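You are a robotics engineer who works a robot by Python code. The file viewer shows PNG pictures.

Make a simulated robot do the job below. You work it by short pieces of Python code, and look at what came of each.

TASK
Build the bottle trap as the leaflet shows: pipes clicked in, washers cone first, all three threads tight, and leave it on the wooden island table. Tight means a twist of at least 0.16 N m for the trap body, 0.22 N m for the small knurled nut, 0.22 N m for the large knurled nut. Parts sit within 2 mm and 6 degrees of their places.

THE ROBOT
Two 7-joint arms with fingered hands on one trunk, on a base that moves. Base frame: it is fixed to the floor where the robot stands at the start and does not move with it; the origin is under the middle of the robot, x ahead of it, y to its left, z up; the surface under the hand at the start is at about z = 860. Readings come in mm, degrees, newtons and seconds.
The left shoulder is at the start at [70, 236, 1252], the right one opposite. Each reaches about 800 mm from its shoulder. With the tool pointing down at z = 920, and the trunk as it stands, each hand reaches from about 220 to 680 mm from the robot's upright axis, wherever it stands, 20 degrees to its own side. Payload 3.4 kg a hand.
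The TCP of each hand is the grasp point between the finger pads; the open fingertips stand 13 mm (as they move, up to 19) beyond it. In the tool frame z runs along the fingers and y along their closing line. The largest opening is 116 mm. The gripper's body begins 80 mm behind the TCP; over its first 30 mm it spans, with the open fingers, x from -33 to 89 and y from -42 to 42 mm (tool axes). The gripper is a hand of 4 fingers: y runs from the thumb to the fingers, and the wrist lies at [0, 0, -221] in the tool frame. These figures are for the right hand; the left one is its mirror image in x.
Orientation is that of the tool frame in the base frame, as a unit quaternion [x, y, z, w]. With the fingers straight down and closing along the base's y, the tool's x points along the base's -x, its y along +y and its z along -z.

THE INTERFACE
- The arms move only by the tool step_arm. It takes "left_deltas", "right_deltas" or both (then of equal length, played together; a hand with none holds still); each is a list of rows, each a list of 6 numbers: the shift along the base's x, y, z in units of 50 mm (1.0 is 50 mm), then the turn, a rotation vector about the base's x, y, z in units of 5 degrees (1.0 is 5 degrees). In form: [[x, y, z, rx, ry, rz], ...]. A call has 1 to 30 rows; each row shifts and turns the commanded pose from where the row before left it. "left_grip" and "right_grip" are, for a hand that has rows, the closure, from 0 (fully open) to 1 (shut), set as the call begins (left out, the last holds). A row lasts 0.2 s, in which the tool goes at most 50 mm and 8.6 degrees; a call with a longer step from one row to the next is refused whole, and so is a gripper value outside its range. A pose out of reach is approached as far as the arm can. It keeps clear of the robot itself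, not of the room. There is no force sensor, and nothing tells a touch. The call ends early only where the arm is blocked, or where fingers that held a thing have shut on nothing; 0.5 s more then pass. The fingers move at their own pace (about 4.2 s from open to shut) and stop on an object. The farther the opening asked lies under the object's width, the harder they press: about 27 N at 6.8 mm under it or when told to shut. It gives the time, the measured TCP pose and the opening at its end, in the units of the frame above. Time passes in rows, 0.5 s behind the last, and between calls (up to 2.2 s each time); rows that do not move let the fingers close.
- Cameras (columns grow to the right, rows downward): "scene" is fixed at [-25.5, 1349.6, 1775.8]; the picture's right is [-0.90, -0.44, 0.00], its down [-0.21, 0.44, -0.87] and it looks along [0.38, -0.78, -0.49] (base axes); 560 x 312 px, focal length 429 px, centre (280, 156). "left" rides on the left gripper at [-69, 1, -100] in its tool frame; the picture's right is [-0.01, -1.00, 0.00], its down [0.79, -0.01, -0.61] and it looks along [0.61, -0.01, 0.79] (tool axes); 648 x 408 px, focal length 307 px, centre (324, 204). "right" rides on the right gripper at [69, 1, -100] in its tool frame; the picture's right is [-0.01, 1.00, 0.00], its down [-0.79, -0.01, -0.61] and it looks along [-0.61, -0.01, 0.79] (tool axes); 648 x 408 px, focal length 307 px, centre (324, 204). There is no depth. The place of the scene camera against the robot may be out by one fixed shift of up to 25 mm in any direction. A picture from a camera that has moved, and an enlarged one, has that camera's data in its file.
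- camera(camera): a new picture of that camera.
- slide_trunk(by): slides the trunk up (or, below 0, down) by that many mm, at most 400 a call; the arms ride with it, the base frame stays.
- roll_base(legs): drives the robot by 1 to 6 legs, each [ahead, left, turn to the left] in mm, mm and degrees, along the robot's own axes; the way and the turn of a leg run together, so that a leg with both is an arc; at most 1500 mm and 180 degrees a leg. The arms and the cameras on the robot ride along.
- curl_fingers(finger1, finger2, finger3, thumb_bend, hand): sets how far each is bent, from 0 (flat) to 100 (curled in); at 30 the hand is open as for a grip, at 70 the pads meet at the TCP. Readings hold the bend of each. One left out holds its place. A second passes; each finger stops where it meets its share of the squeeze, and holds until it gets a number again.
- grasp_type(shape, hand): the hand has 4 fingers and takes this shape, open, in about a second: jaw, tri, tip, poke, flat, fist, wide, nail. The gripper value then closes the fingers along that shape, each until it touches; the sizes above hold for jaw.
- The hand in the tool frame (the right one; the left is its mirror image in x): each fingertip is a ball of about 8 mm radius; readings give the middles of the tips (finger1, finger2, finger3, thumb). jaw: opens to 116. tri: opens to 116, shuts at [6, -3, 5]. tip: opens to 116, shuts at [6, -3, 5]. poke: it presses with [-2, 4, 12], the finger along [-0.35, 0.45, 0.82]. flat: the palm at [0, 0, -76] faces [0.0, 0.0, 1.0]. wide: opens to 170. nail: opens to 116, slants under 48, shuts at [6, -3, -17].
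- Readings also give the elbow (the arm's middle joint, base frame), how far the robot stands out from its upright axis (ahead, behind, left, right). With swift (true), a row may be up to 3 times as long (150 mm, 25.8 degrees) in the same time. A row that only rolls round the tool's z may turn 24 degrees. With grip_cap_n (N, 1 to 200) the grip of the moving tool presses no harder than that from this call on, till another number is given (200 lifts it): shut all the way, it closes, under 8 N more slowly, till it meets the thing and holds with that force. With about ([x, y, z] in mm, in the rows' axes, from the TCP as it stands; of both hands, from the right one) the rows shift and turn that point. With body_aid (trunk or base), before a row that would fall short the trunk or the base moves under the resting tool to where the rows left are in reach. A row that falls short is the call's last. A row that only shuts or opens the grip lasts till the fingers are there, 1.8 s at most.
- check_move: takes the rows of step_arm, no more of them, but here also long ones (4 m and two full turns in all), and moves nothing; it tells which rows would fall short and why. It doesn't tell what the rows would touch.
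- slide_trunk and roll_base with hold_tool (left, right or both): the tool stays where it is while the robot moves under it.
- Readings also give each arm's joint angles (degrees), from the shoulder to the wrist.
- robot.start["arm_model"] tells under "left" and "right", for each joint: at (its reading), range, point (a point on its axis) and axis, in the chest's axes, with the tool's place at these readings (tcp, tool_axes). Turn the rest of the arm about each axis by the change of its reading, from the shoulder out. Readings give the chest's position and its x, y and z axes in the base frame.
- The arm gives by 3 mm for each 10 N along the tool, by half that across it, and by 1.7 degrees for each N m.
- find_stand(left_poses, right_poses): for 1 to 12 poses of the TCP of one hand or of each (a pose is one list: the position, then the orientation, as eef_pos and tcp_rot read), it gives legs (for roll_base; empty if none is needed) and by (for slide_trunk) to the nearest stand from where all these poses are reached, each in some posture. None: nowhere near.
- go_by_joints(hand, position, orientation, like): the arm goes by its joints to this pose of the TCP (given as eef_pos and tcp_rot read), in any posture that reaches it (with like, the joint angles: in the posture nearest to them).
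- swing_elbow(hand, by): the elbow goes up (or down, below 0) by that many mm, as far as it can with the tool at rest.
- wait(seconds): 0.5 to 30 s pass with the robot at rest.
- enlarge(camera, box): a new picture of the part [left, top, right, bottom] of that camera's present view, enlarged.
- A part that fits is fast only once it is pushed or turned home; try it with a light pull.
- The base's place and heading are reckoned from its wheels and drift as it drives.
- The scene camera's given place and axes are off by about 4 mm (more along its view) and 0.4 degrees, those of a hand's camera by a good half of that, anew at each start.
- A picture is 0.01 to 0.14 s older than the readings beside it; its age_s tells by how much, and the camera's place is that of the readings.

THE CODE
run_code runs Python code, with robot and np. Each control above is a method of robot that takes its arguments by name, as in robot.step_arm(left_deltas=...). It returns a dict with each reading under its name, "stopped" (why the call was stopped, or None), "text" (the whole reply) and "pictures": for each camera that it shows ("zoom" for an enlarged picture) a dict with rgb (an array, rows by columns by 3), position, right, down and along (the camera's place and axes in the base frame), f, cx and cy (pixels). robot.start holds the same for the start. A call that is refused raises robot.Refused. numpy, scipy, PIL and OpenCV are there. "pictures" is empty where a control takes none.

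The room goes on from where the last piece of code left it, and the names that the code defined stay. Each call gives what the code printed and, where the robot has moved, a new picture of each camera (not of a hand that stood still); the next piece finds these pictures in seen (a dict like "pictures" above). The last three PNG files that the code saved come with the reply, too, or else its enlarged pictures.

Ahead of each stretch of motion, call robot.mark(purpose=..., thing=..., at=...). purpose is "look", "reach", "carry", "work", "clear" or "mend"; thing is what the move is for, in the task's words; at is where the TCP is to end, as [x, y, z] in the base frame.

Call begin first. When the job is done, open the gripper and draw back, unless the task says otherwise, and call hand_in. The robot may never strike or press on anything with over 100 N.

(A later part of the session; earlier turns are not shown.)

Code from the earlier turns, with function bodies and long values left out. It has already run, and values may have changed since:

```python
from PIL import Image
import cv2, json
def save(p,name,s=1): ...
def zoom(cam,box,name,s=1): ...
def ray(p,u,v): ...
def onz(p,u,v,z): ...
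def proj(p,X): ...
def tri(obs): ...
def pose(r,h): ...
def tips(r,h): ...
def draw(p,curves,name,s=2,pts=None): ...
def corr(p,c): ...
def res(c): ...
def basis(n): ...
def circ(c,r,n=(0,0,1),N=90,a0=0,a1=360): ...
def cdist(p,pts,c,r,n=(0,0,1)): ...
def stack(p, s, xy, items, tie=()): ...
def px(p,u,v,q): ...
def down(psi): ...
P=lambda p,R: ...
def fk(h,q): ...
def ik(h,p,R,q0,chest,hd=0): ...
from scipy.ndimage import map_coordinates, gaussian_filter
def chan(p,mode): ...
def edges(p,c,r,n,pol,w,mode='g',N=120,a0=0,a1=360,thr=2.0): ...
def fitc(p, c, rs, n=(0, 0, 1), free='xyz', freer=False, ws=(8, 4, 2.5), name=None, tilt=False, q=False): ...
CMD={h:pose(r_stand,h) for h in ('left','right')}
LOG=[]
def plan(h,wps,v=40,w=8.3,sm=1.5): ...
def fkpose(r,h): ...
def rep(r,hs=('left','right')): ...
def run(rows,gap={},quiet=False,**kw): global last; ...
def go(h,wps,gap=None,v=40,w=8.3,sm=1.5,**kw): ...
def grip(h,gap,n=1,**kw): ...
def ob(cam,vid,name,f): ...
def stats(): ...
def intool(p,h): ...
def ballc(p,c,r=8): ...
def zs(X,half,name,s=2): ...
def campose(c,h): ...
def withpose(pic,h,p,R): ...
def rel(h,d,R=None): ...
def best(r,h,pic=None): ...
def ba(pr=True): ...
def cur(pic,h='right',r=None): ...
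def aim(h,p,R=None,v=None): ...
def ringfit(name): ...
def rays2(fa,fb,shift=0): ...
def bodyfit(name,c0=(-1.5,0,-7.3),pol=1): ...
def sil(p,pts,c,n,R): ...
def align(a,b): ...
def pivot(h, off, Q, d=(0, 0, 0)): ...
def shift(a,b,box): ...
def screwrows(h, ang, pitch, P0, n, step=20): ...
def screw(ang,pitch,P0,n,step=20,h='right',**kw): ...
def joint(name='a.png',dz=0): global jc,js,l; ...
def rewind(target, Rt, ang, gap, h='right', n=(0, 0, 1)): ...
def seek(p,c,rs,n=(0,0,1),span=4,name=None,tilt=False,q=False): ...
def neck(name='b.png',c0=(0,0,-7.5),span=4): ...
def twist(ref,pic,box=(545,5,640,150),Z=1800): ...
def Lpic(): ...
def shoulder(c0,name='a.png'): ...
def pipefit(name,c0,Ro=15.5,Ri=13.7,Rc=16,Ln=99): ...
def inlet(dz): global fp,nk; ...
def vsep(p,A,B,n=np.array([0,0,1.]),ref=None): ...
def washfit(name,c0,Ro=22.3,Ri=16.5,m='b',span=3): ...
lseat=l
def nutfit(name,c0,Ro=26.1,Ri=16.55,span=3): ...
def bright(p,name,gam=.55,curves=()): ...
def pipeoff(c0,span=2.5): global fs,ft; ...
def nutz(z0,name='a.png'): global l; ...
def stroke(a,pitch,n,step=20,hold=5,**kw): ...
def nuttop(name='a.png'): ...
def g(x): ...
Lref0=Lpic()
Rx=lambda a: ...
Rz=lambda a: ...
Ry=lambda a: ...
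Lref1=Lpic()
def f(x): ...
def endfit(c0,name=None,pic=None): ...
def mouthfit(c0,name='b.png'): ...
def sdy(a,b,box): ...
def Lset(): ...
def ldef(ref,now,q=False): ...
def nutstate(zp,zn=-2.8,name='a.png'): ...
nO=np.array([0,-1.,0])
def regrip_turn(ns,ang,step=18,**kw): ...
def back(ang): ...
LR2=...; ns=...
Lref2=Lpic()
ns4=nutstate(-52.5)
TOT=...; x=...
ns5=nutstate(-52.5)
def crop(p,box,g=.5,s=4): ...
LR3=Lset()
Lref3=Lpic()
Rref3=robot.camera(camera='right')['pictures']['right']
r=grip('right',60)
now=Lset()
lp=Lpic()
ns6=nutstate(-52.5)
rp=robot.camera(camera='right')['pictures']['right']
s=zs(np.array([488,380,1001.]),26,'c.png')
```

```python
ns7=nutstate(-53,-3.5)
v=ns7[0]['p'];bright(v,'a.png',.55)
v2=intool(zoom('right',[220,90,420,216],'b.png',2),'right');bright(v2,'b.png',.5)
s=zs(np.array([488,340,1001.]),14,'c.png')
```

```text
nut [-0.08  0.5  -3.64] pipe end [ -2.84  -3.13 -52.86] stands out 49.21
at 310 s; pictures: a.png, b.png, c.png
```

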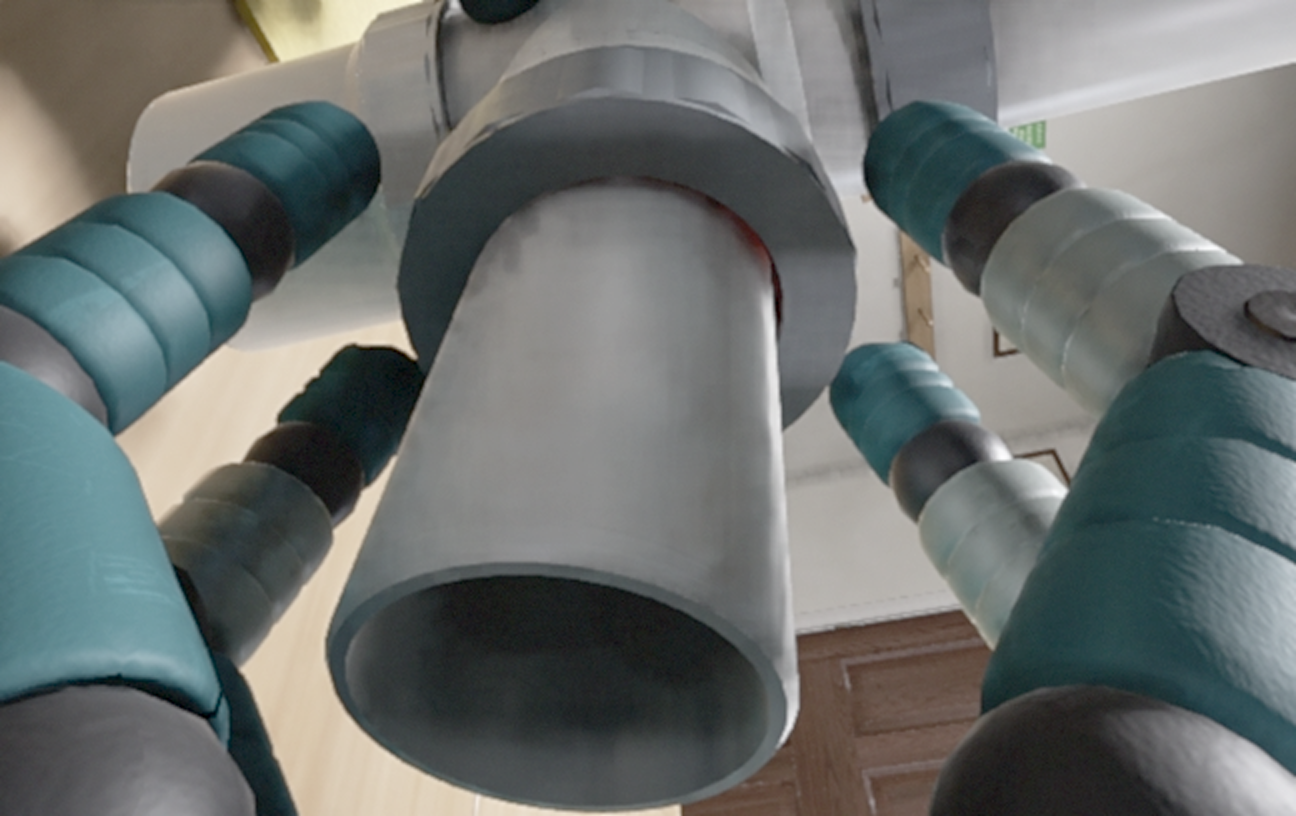

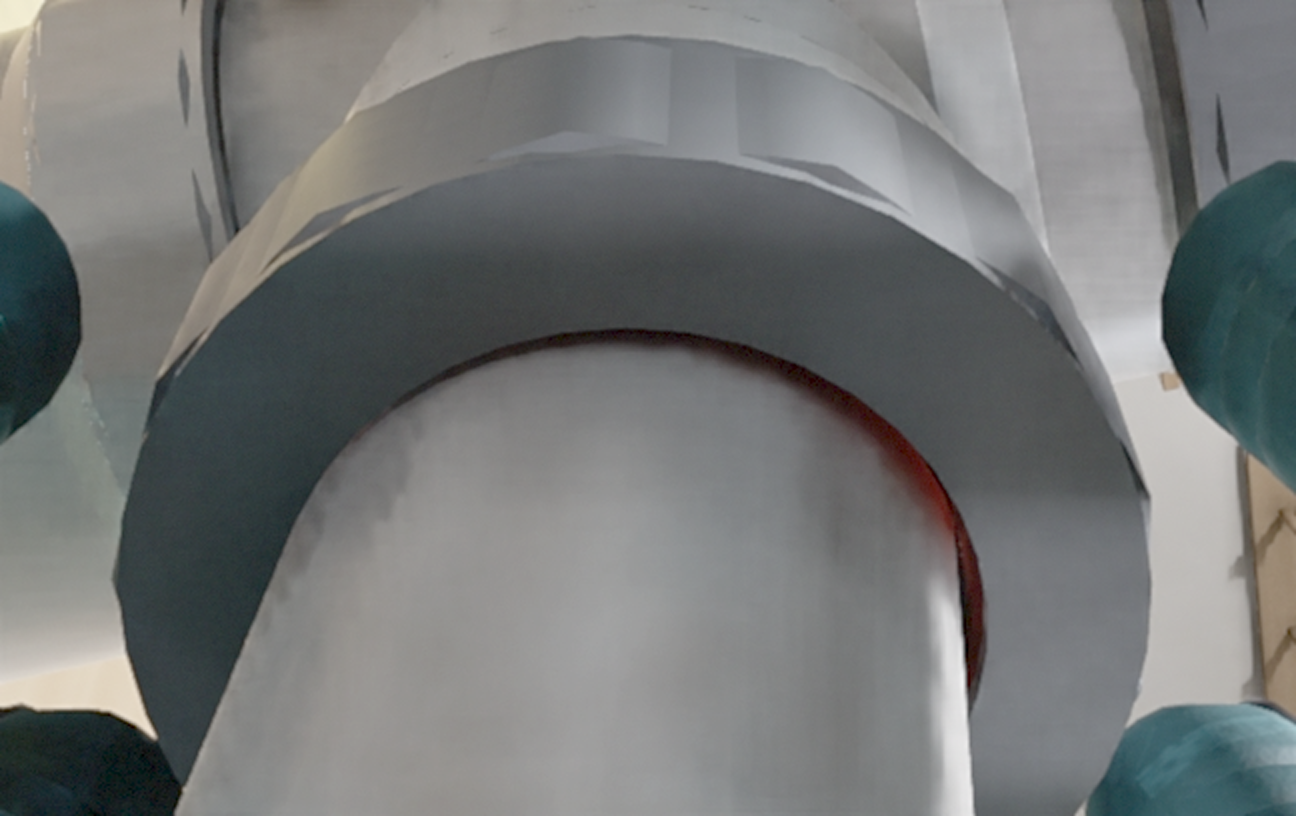

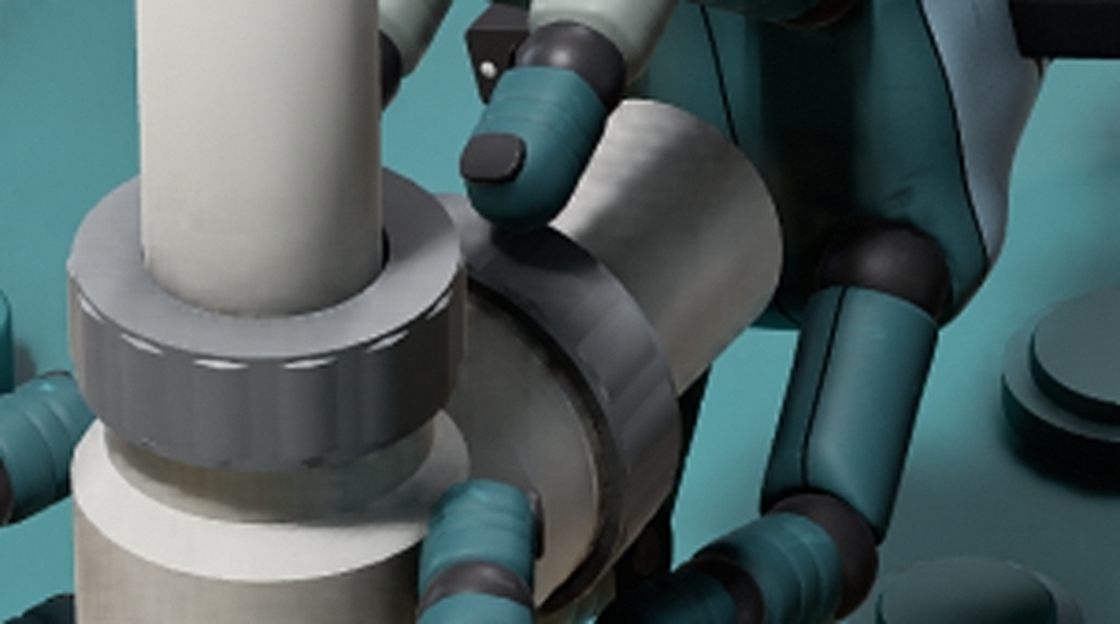

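```python
v=intool(zoom('right',[90,90,550,380],'a.png',2),'right')
b=seek(v,[-3.5,-3.3,-54],[(19.5,0,0,'r'),(17.7,0,0,'r')],n=np.array([.03,.07,1])/np.linalg.norm([.03,.07,1]),span=3,name='a.png')
b2=fitc(v,b['c'],[(19.5,0,0,'r'),(17.7,0,0,'r')],n=b['n'],tilt=True,ws=(3,2))
b0=fitc(ns5[1]['p'],ns5[1]['c'],[(19.5,0,0,'r'),(17.7,0,0,'r')],tilt=True,ws=(3,2))
a2=fitc(v2,ns7[0]['c'],[(30.1,0,0,'r',-110,110),(20.5,0,0,'r',-40,95)],tilt=True,ws=(5,3,2),name='b.png')
Image.fromarray(np.vstack([crop(q,(215,0,425,45),1.5,6) for q in (Lref0,Lref1,Lref2,Lref3,Lpic())])).save('c.png')
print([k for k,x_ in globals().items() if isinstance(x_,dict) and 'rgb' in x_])
```

```text
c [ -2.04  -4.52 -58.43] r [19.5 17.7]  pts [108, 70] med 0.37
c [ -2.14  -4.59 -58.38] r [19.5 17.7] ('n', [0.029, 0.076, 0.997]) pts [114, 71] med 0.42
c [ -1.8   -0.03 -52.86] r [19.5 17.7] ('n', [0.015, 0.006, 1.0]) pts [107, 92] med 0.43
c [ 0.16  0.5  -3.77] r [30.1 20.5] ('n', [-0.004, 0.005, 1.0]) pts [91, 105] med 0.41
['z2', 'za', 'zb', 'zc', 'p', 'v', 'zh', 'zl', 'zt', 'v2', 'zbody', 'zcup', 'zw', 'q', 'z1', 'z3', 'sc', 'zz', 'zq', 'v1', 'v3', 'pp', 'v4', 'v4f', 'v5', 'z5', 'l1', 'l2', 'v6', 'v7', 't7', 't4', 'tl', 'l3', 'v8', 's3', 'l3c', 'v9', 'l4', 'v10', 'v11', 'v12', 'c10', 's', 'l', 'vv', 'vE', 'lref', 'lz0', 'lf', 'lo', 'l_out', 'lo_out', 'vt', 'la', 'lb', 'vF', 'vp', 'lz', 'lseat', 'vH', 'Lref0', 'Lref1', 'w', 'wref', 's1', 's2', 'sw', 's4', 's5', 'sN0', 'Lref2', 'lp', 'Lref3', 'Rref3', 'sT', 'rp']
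at 310 s; pictures: a.png, b.png, c.png
```

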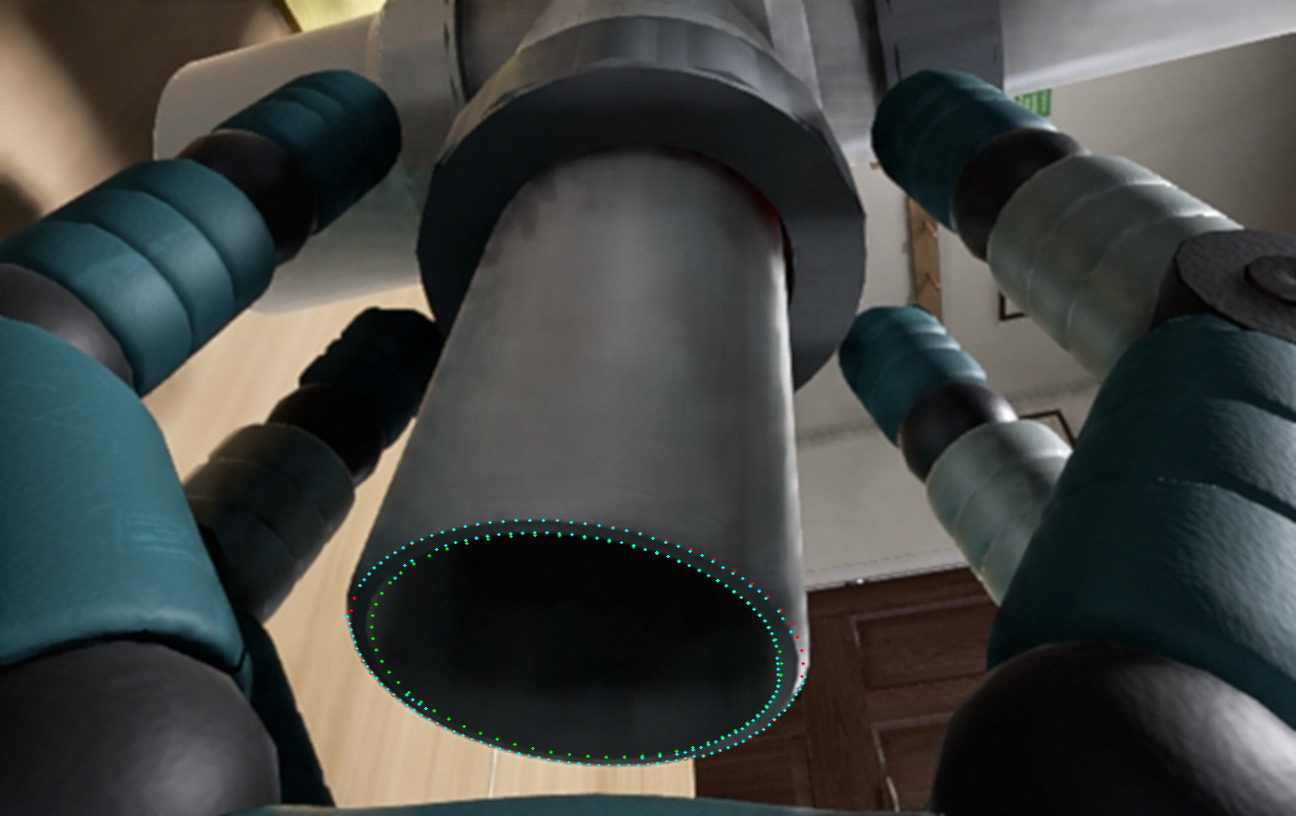

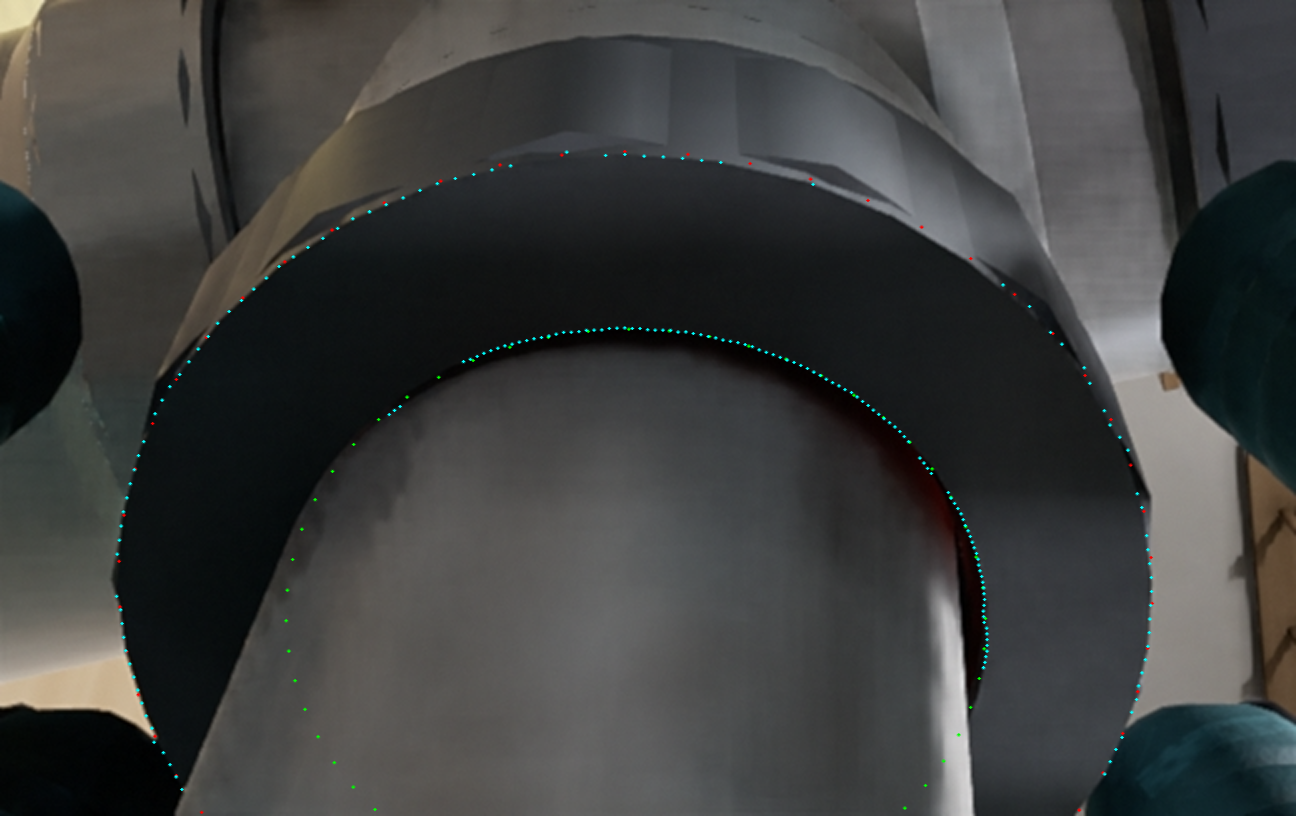

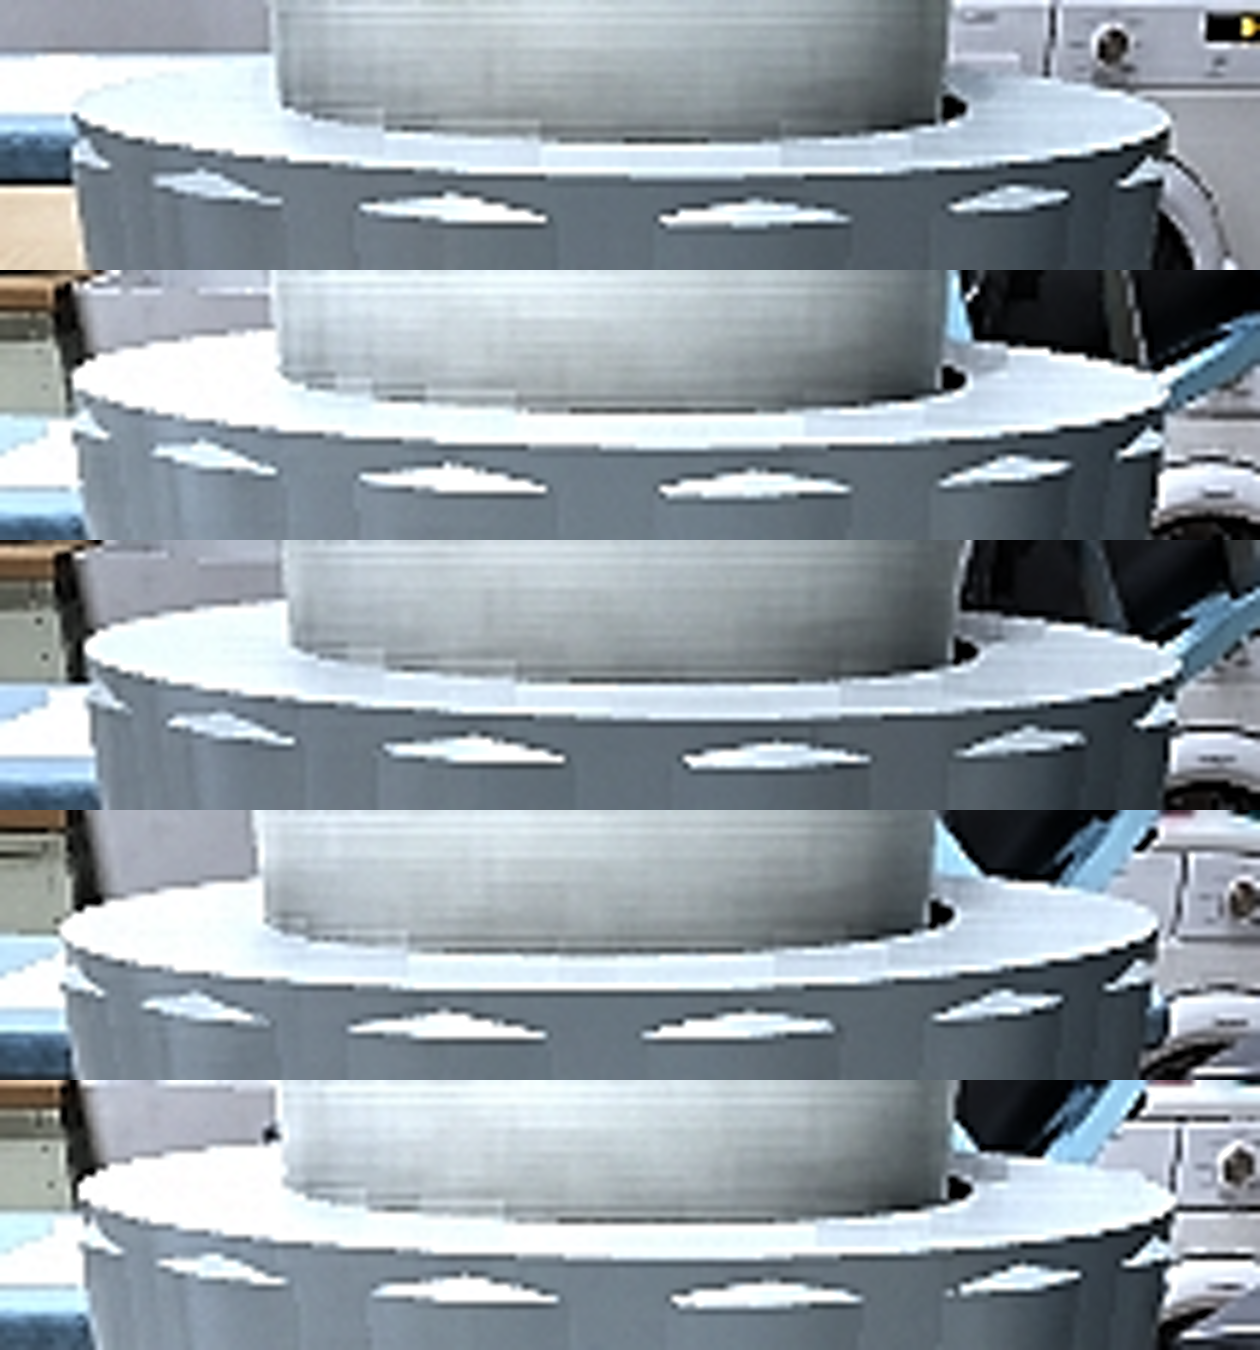

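```python
names=['la','lb','lz','lseat','l_out','lo_out','lf','lo','lref']
ims=[]
for k in names:
    a=globals()[k]['rgb'].astype(np.uint8).copy();a=cv2.resize(a,(486,306));cv2.putText(a,k,(5,25),0,.9,(255,0,0),2);ims.append(a)
Image.fromarray(np.vstack([np.hstack(ims[i:i+3]) for i in (0,3,6)])).save('a.png')
for i,(c,rr_) in enumerate(LOG):
    if 100<rr_['time']<226: print(i,rr_['time'],c['right'][0].round(0),rr_['right_finger_gap'],list(rr_['pictures']))
```

```text
37 101.0 [ 489.  420. 1047.] 26.7 []
38 101.9 [ 489.  420. 1047.] 26.6 []
39 105.9 [490. 420. 994.] 26.9 []
40 107.4 [490. 420. 990.] 26.1 []
41 109.4 [490. 420. 991.] 26.0 []
42 112.0 [ 490.  420. 1033.] 44.3 []
43 114.3 [ 664.  307. 1000.] 29.2 []
44 115.9 [663. 306. 931.] 29.2 []
45 117.4 [663. 306. 931.] 5.1 []
46 120.4 [ 491.  420. 1076.] 3.9 []
47 122.3 [ 491.  421. 1040.] 3.9 []
48 123.3 [ 491.  421. 1035.] 3.9 []
49 124.4 [ 491.  421. 1031.] 3.8 []
50 125.9 [ 491.  421. 1042.] 4.2 []
51 128.6 [ 492.  422. 1104.] 44.4 []
52 131.9 [480. 219. 915.] 44.4 []
53 133.3 [481. 220. 883.] 44.4 []
54 134.7 [481. 220. 883.] 24.9 []
55 136.1 [481. 220. 905.] 19.8 []
56 137.2 [480. 220. 887.] 19.7 []
57 138.2 [480. 220. 887.] 42.7 []
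58 139.5 [480. 220. 879.] 42.7 []
59 140.7 [480. 220. 879.] 29.0 []
60 141.9 [480. 220. 901.] 28.9 []
61 145.5 [ 492.  420. 1088.] 28.9 []
62 146.4 [ 490.  419. 1081.] 28.9 []
63 147.8 [ 490.  419. 1067.] 28.9 []
64 150.4 [ 491.  419. 1004.] 29.0 []
65 151.1 [ 491.  419. 1001.] 27.3 []
66 152.2 [ 491.  419. 1001.] 50.1 []
67 156.6 [683. 136. 912.] 50.1 []
68 158.2 [684. 139. 881.] 50.1 []
69 159.5 [684. 139. 881.] 34.5 []
70 165.8 [ 491.  420. 1096.] 34.9 []
71 167.5 [ 489.  417. 1078.] 34.9 []
72 168.5 [ 491.  419. 1076.] 34.7 []
73 170.2 [ 490.  419. 1066.] 34.8 []
74 172.6 [ 491.  419. 1014.] 34.9 []
75 174.1 [ 491.  419. 1010.] 35.1 []
76 178.3 [ 491.  419. 1009.] 35.9 []
77 183.5 [ 491.  419. 1012.] 50.7 []
78 189.3 [ 491.  419. 1010.] 36.0 []
79 194.1 [ 491.  419. 1011.] 51.0 []
80 200.0 [ 491.  419. 1009.] 35.1 []
81 204.6 [ 491.  419. 1009.] 50.7 []
82 208.4 [ 491.  419. 1008.] 37.2 []
83 209.6 [ 491.  419. 1008.] 37.2 []
84 210.7 [ 491.  419. 1008.] 37.2 []
85 212.0 [ 491.  419. 1008.] 36.7 []
86 214.7 [ 491.  419. 1103.] 50.0 []
87 217.5 [669. 227. 983.] 39.4 []
88 219.1 [670. 228. 927.] 39.4 []
89 220.6 [670. 228. 927.] 18.7 []
90 225.1 [ 490.  284. 1002.] 18.8 []
at 310 s; pictures: a.png
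```

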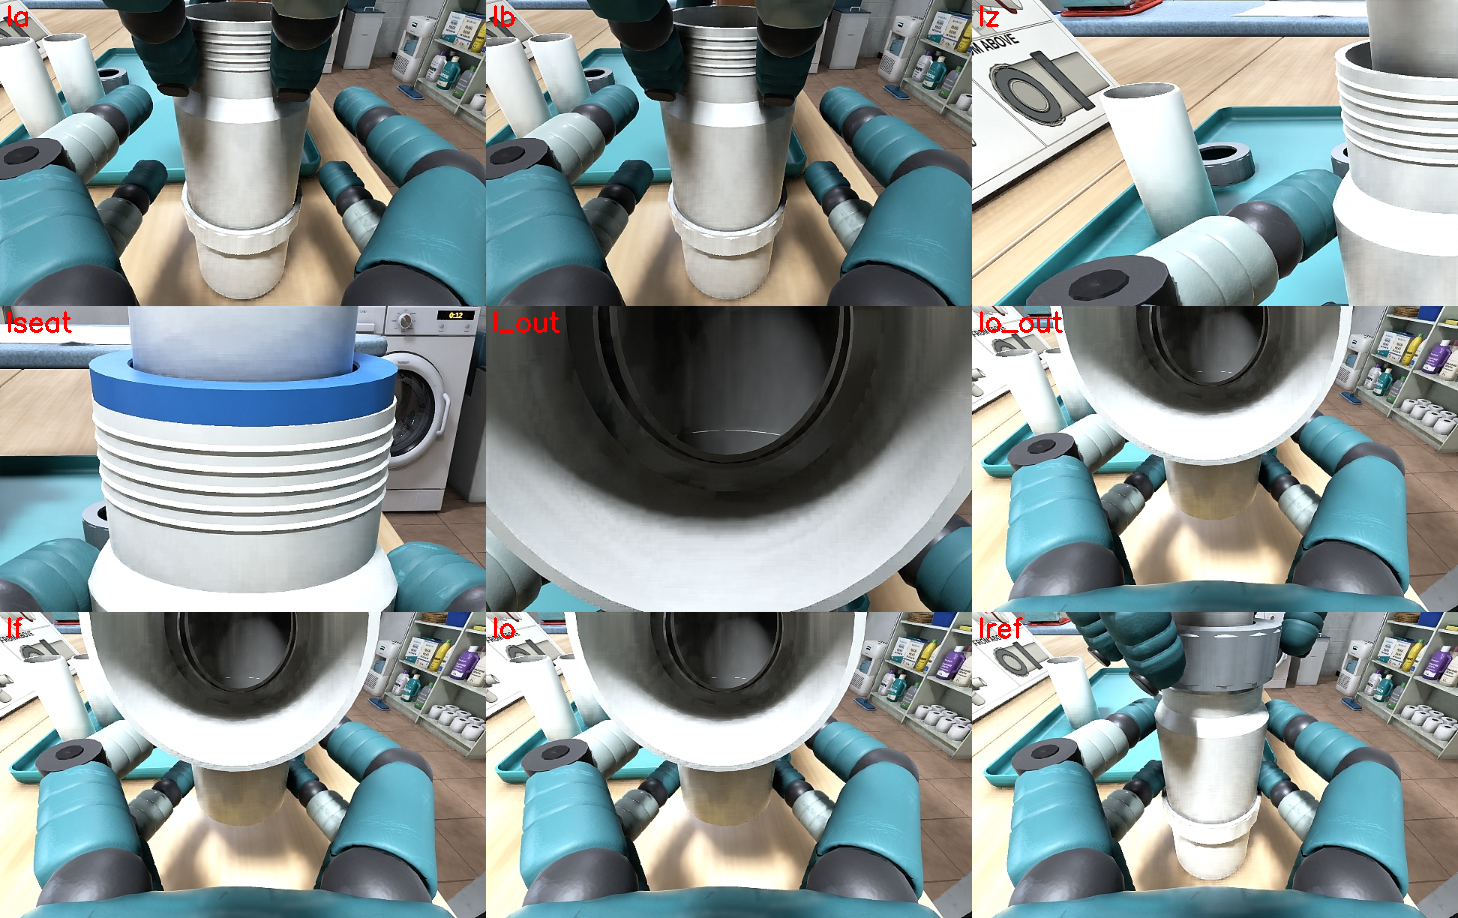

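```python
k=307/lseat['f'];full=Lpic();k=full['f']/lseat['f'];x0=full['cx']-lseat['cx']*k;y0=full['cy']-lseat['cy']*k;H_,W_=lseat['rgb'].shape[:2]
box=[x0,max(y0,0),x0+W_*k,y0+H_*k];print(box)
lnow=robot.enlarge(camera='left',box=[float(b_) for b_ in box])['pictures']['zoom'];print(lnow['f'],lnow['cx'],lnow['cy'],lseat['f'],lseat['cx'],lseat['cy'])
Image.fromarray(np.vstack([crop(q,(0,0,648,408),1.3,1.6) for q in (lseat,lnow)])).save('a.png')
def edg(p,row,x0,x1):
    g=gaussian_filter(p['rgb'].astype(float),(1.5,.8,0))[row];d=np.linalg.norm(np.gradient(g,axis=0),axis=1);i=x0+d[x0:x1].argmax();return round(i+.5*(d[i-1]-d[i+1])/(d[i-1]-2*d[i]+d[i+1]),1)
for p in (lseat,lnow):
    for row,(a,b_) in ((10,(168,475)),(40,(170,473)),(310,(148,508)),(325,(150,506)),(370,(120,535))):
        l_,r_=edg(p,row,a-14,a+14),edg(p,row,b_-14,b_+14);print(row,l_,r_,(l_+r_)/2,end=' | ')
    print()
```

```text
[200.0059874456784, 0.009850313858038362, 439.9943988411395, 151.1136648961854]
828.4 334.8 550.8 828.4 334.8 550.8
10 170.6 476.3 323.45 | 40 173.4 473.4 323.4 | 310 144.5 502.8 323.65 | 325 132.2 500.0 316.1 | 370 117.0 529.8 323.4 | 
10 164.4 470.5 317.45 | 40 168.1 468.0 318.05 | 310 144.8 499.4 322.1 | 325 147.5 517.9 332.7 | 370 115.3 528.1 321.7 |
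at 310 s; pictures: a.png
```

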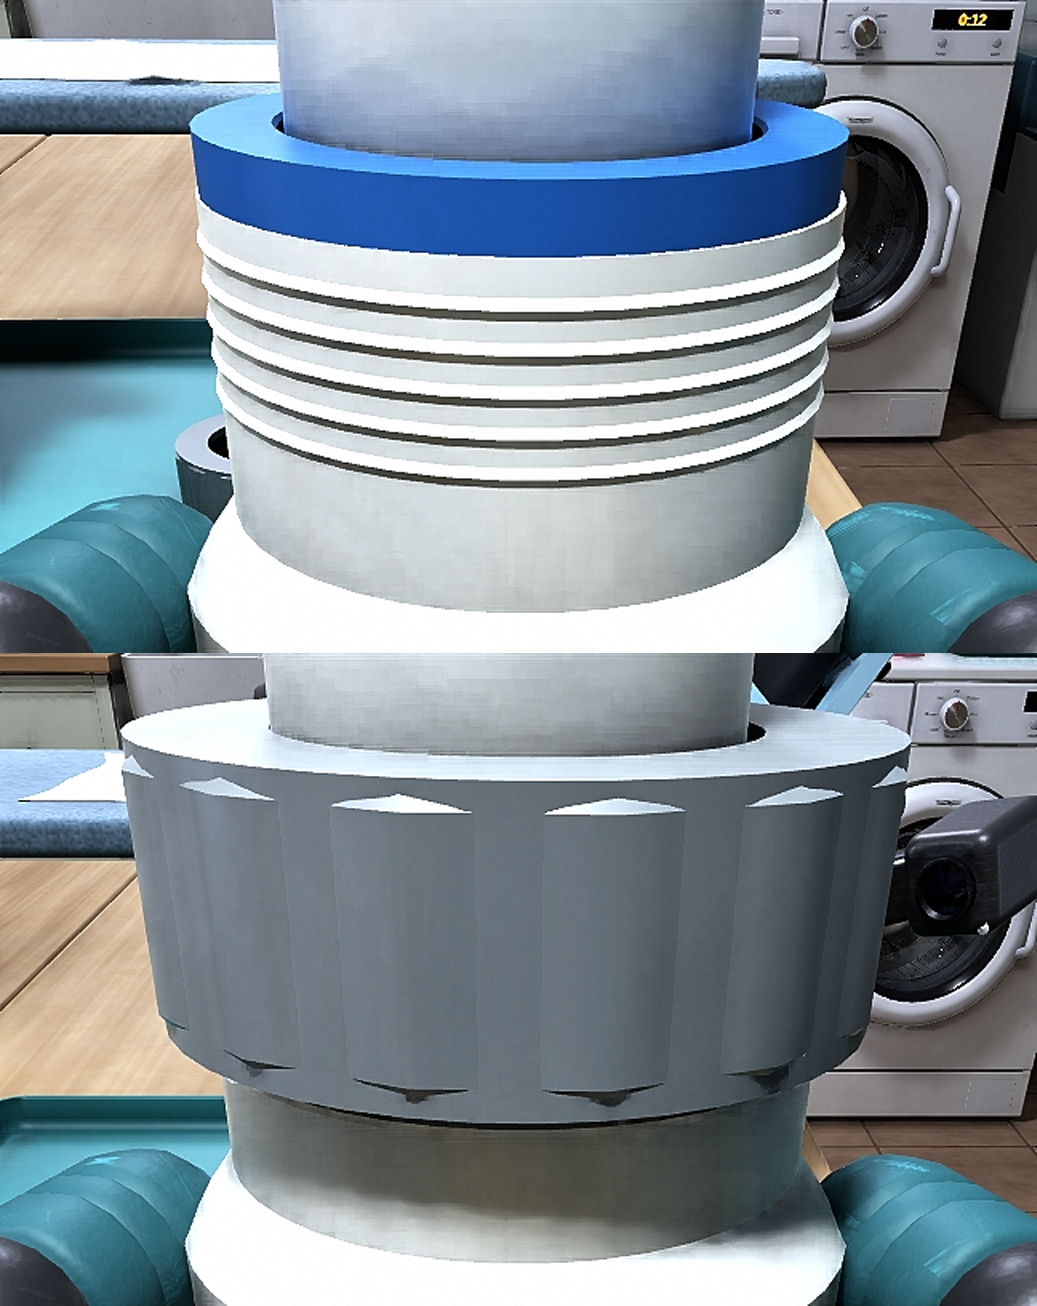

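```python
sI=zs(np.array([489,417,1085.]),20,'a.png')
tp=seek(sI,[489,417,1122],[(15.5,0,0,'r'),(13.7,0,0,'r')],span=6)
tp=fitc(sI,tp['c'],[(13.7,0,0,'r')],free='xz')
nt=seek(sI,tp['c']-[0,0,66],[(26.1,0,0,'r',0,240)],span=3)
draw(sI,[circ(tp['c'],13.7),circ(nt['c'],26.1),circ(nt['c'],16.5)],'a.png',2)
print(vsep(sI,tp['c'],nt['c'],ref=[489,417,1058]))
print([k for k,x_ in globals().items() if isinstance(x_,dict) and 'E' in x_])
w=intool(zoom('right',[370,0,620,157],'b.png',2),'right');bright(w,'b.png',.8)
```

```text
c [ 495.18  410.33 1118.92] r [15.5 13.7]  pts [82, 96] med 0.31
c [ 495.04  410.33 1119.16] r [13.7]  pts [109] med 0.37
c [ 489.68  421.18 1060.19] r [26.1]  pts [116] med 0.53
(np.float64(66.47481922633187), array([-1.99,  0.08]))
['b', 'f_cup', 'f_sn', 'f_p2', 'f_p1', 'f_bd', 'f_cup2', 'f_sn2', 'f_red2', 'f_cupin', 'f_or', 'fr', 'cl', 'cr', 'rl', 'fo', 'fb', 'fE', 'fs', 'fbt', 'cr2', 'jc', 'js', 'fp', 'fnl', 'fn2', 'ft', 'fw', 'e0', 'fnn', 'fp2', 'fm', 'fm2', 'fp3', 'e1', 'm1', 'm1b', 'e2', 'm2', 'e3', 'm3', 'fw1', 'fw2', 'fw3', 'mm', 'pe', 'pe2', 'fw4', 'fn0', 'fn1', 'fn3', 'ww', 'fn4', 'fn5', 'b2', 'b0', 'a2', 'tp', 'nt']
at 310 s; pictures: a.png, b.png
```

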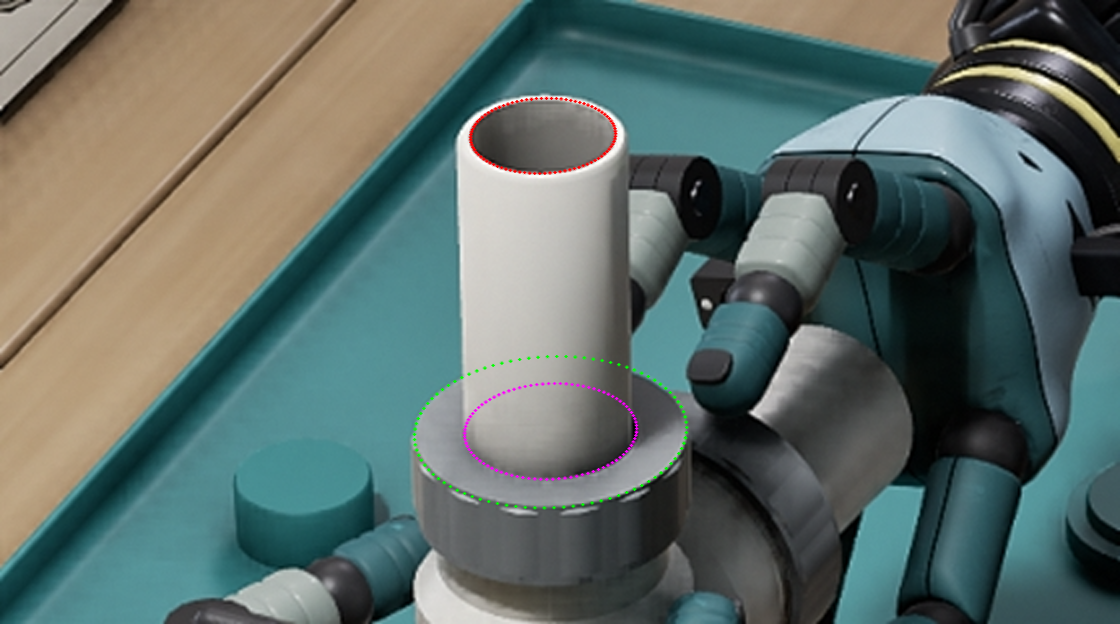

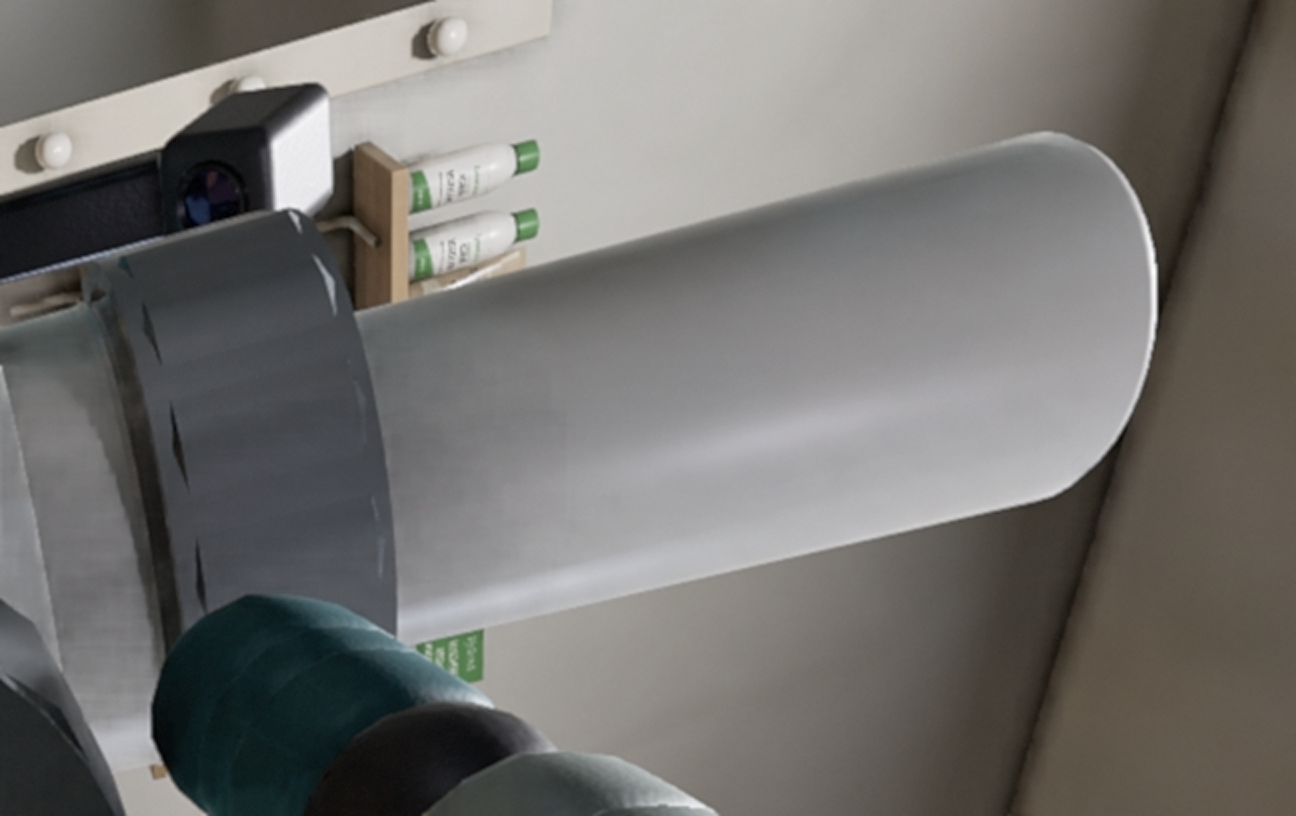

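```python
robot.mark(purpose='mend',thing='outlet pipe',at=[489,328,998])
p0,R0=CMD['right'];Pn=p0+R0.apply(a2['c'])   # nut centre in commanded coordinates
Q=align(R0.apply([0,0,1]),R0.apply([0.016,0.075,1]))
LR4=Lset()
pg=Pn+R0.apply([-0.2,-0.9,0])+(Q*R0).apply([0.3,-0.5,-27])
print(p0,Pn,pg)
r=go('right',[rel('right',[0,-14,0])+(6,),(pg,Q*R0,6)])
g1=seek(intool(zoom('right',[130,55,510,295],'b.png',2),'right'),[-.5,.5,-27.5],[(19.5,0,0,'r'),(17.7,0,0,'r')],span=3,name='b.png')
if np.linalg.norm(g1['c']-[-.5,.5,-27.5])<3:
    r=grip('right',0,grip_cap_n=16)
    g2=endfit(g1['c'],'a.png');print(r['right_fingertips']);ldef(LR4,Lset())
```

```text
[491.93 357.4  999.74] [ 491.9   353.63 1000.26] [491.39 326.74 996.86]
t 311.6 stopped: None
right pos [488.5 324.8 994.7] err [-2.89 -1.94 -2.16] rot err [ 0.08 -0.02 -0.07] gap 60.1 q [64, 57, -106, 94, 14, 58, 55]
c [ -0.85   0.47 -26.72] r [19.5 17.7]  pts [102, 118] med 0.48
t 314.0 stopped: None
right pos [488.4 325.  994.7] err [-2.99 -1.74 -2.16] rot err [ 0.08 -0.02 -0.07] gap 21.1 q [64, 57, -106, 94, 14, 58, 55]
c [ -1.19   0.89 -27.54] r [19.5 17.7]  pts [109, 117] med 0.52
[[18.9, 16.9, 4.0], [-19.0, 17.7, 3.6], [-19.4, -16.6, 4.1], [18.6, -14.3, 2.4]]
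left shift [-0.17 -0.04 -0.05] rot [-0.015, 0.163, -0.007] twist 0.096 Nm res 0.04 [118, 138, 30]
at 314 s; pictures: scene, right, left, b.png, a.png
```

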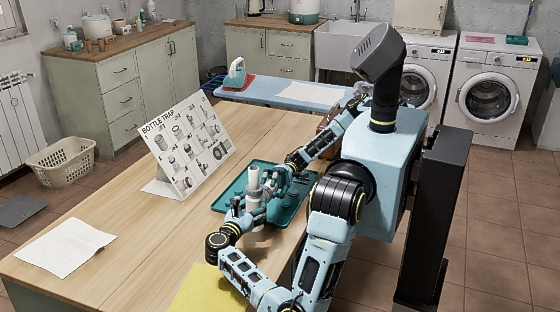

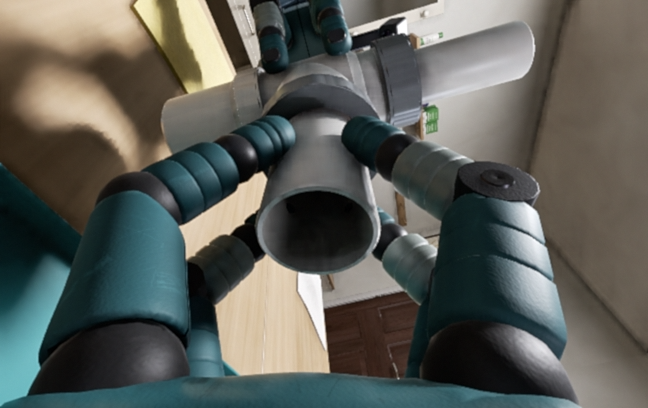

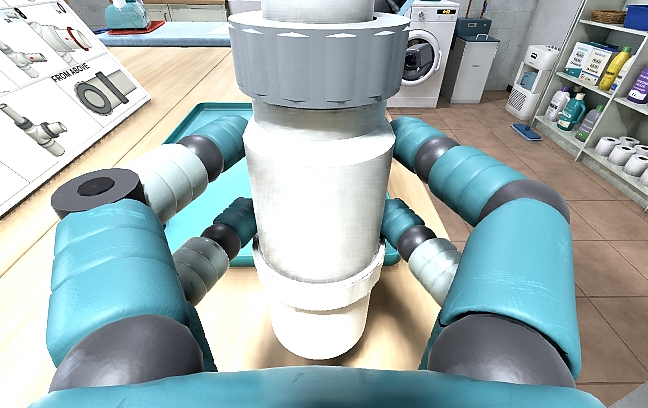

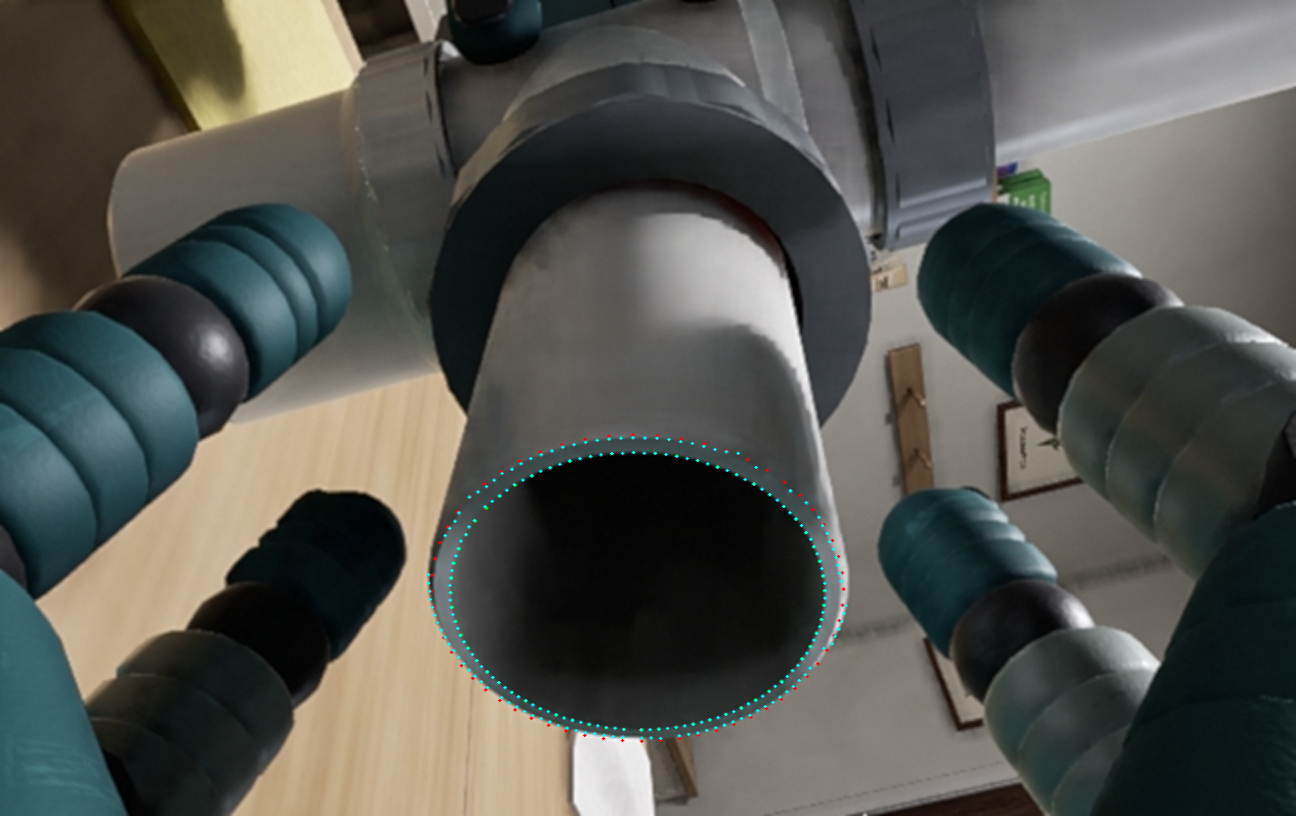

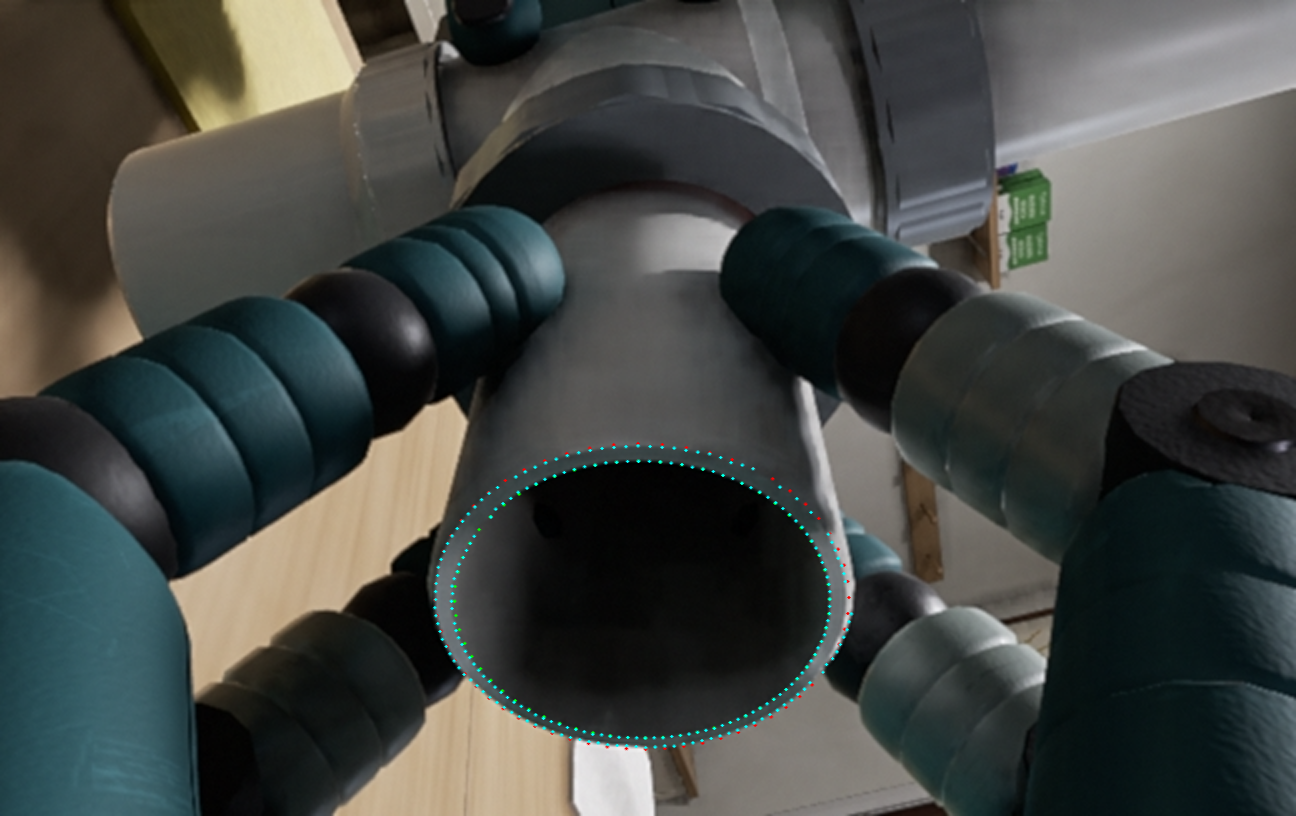

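```python
def pstate(zn,zp=-27.5,name='a.png'):
    v=intool(zoom('right',[130,55,510,295],name,2),'right');w=intool(zoom('right',[240,60,400,161],'b.png',2),'right')
    a=seek(w,[0,.5,zn],[(30.1,0,0,'r',-50,50),(20.5,0,0,'r',-30,30)],span=2,q=True,name='b.png')
    b=seek(v,[-1,.9,zp],[(19.5,0,0,'r'),(17.7,0,0,'r')],span=2,q=True,name=name)
    print('nut',a['c'],'pipe end',b['c'],'stands out %.2f'%(a['c'][2]-b['c'][2]));return a,b
r=go('right',[(Pn+R0.apply([0.3,-0.6,-26]),R0,1.5),(Pn+R0.apply([0.3,-0.6,-23.5]),R0,1.5)],w=1.5)
ps1=pstate(25);ldef(LR4,Lset())
```

```text
t 316.1 stopped: None
right pos [489.1 328.9 999.4] err [-2.36 -1.23 -0.35] rot err [ 0.21  0.22 -0.27] gap 21.2 q [67, 59, -108, 98, 11, 53, 59]
nut [-0.65  0.1  26.9 ] pipe end [ -1.22   1.   -27.52] stands out 54.42
left shift [-0.15  0.02  0.16] rot [-0.077, 0.155, 0.013] twist 0.091 Nm res 0.03 [120, 126, 30]
at 316 s; pictures: scene, right, left, b.png, a.png
```

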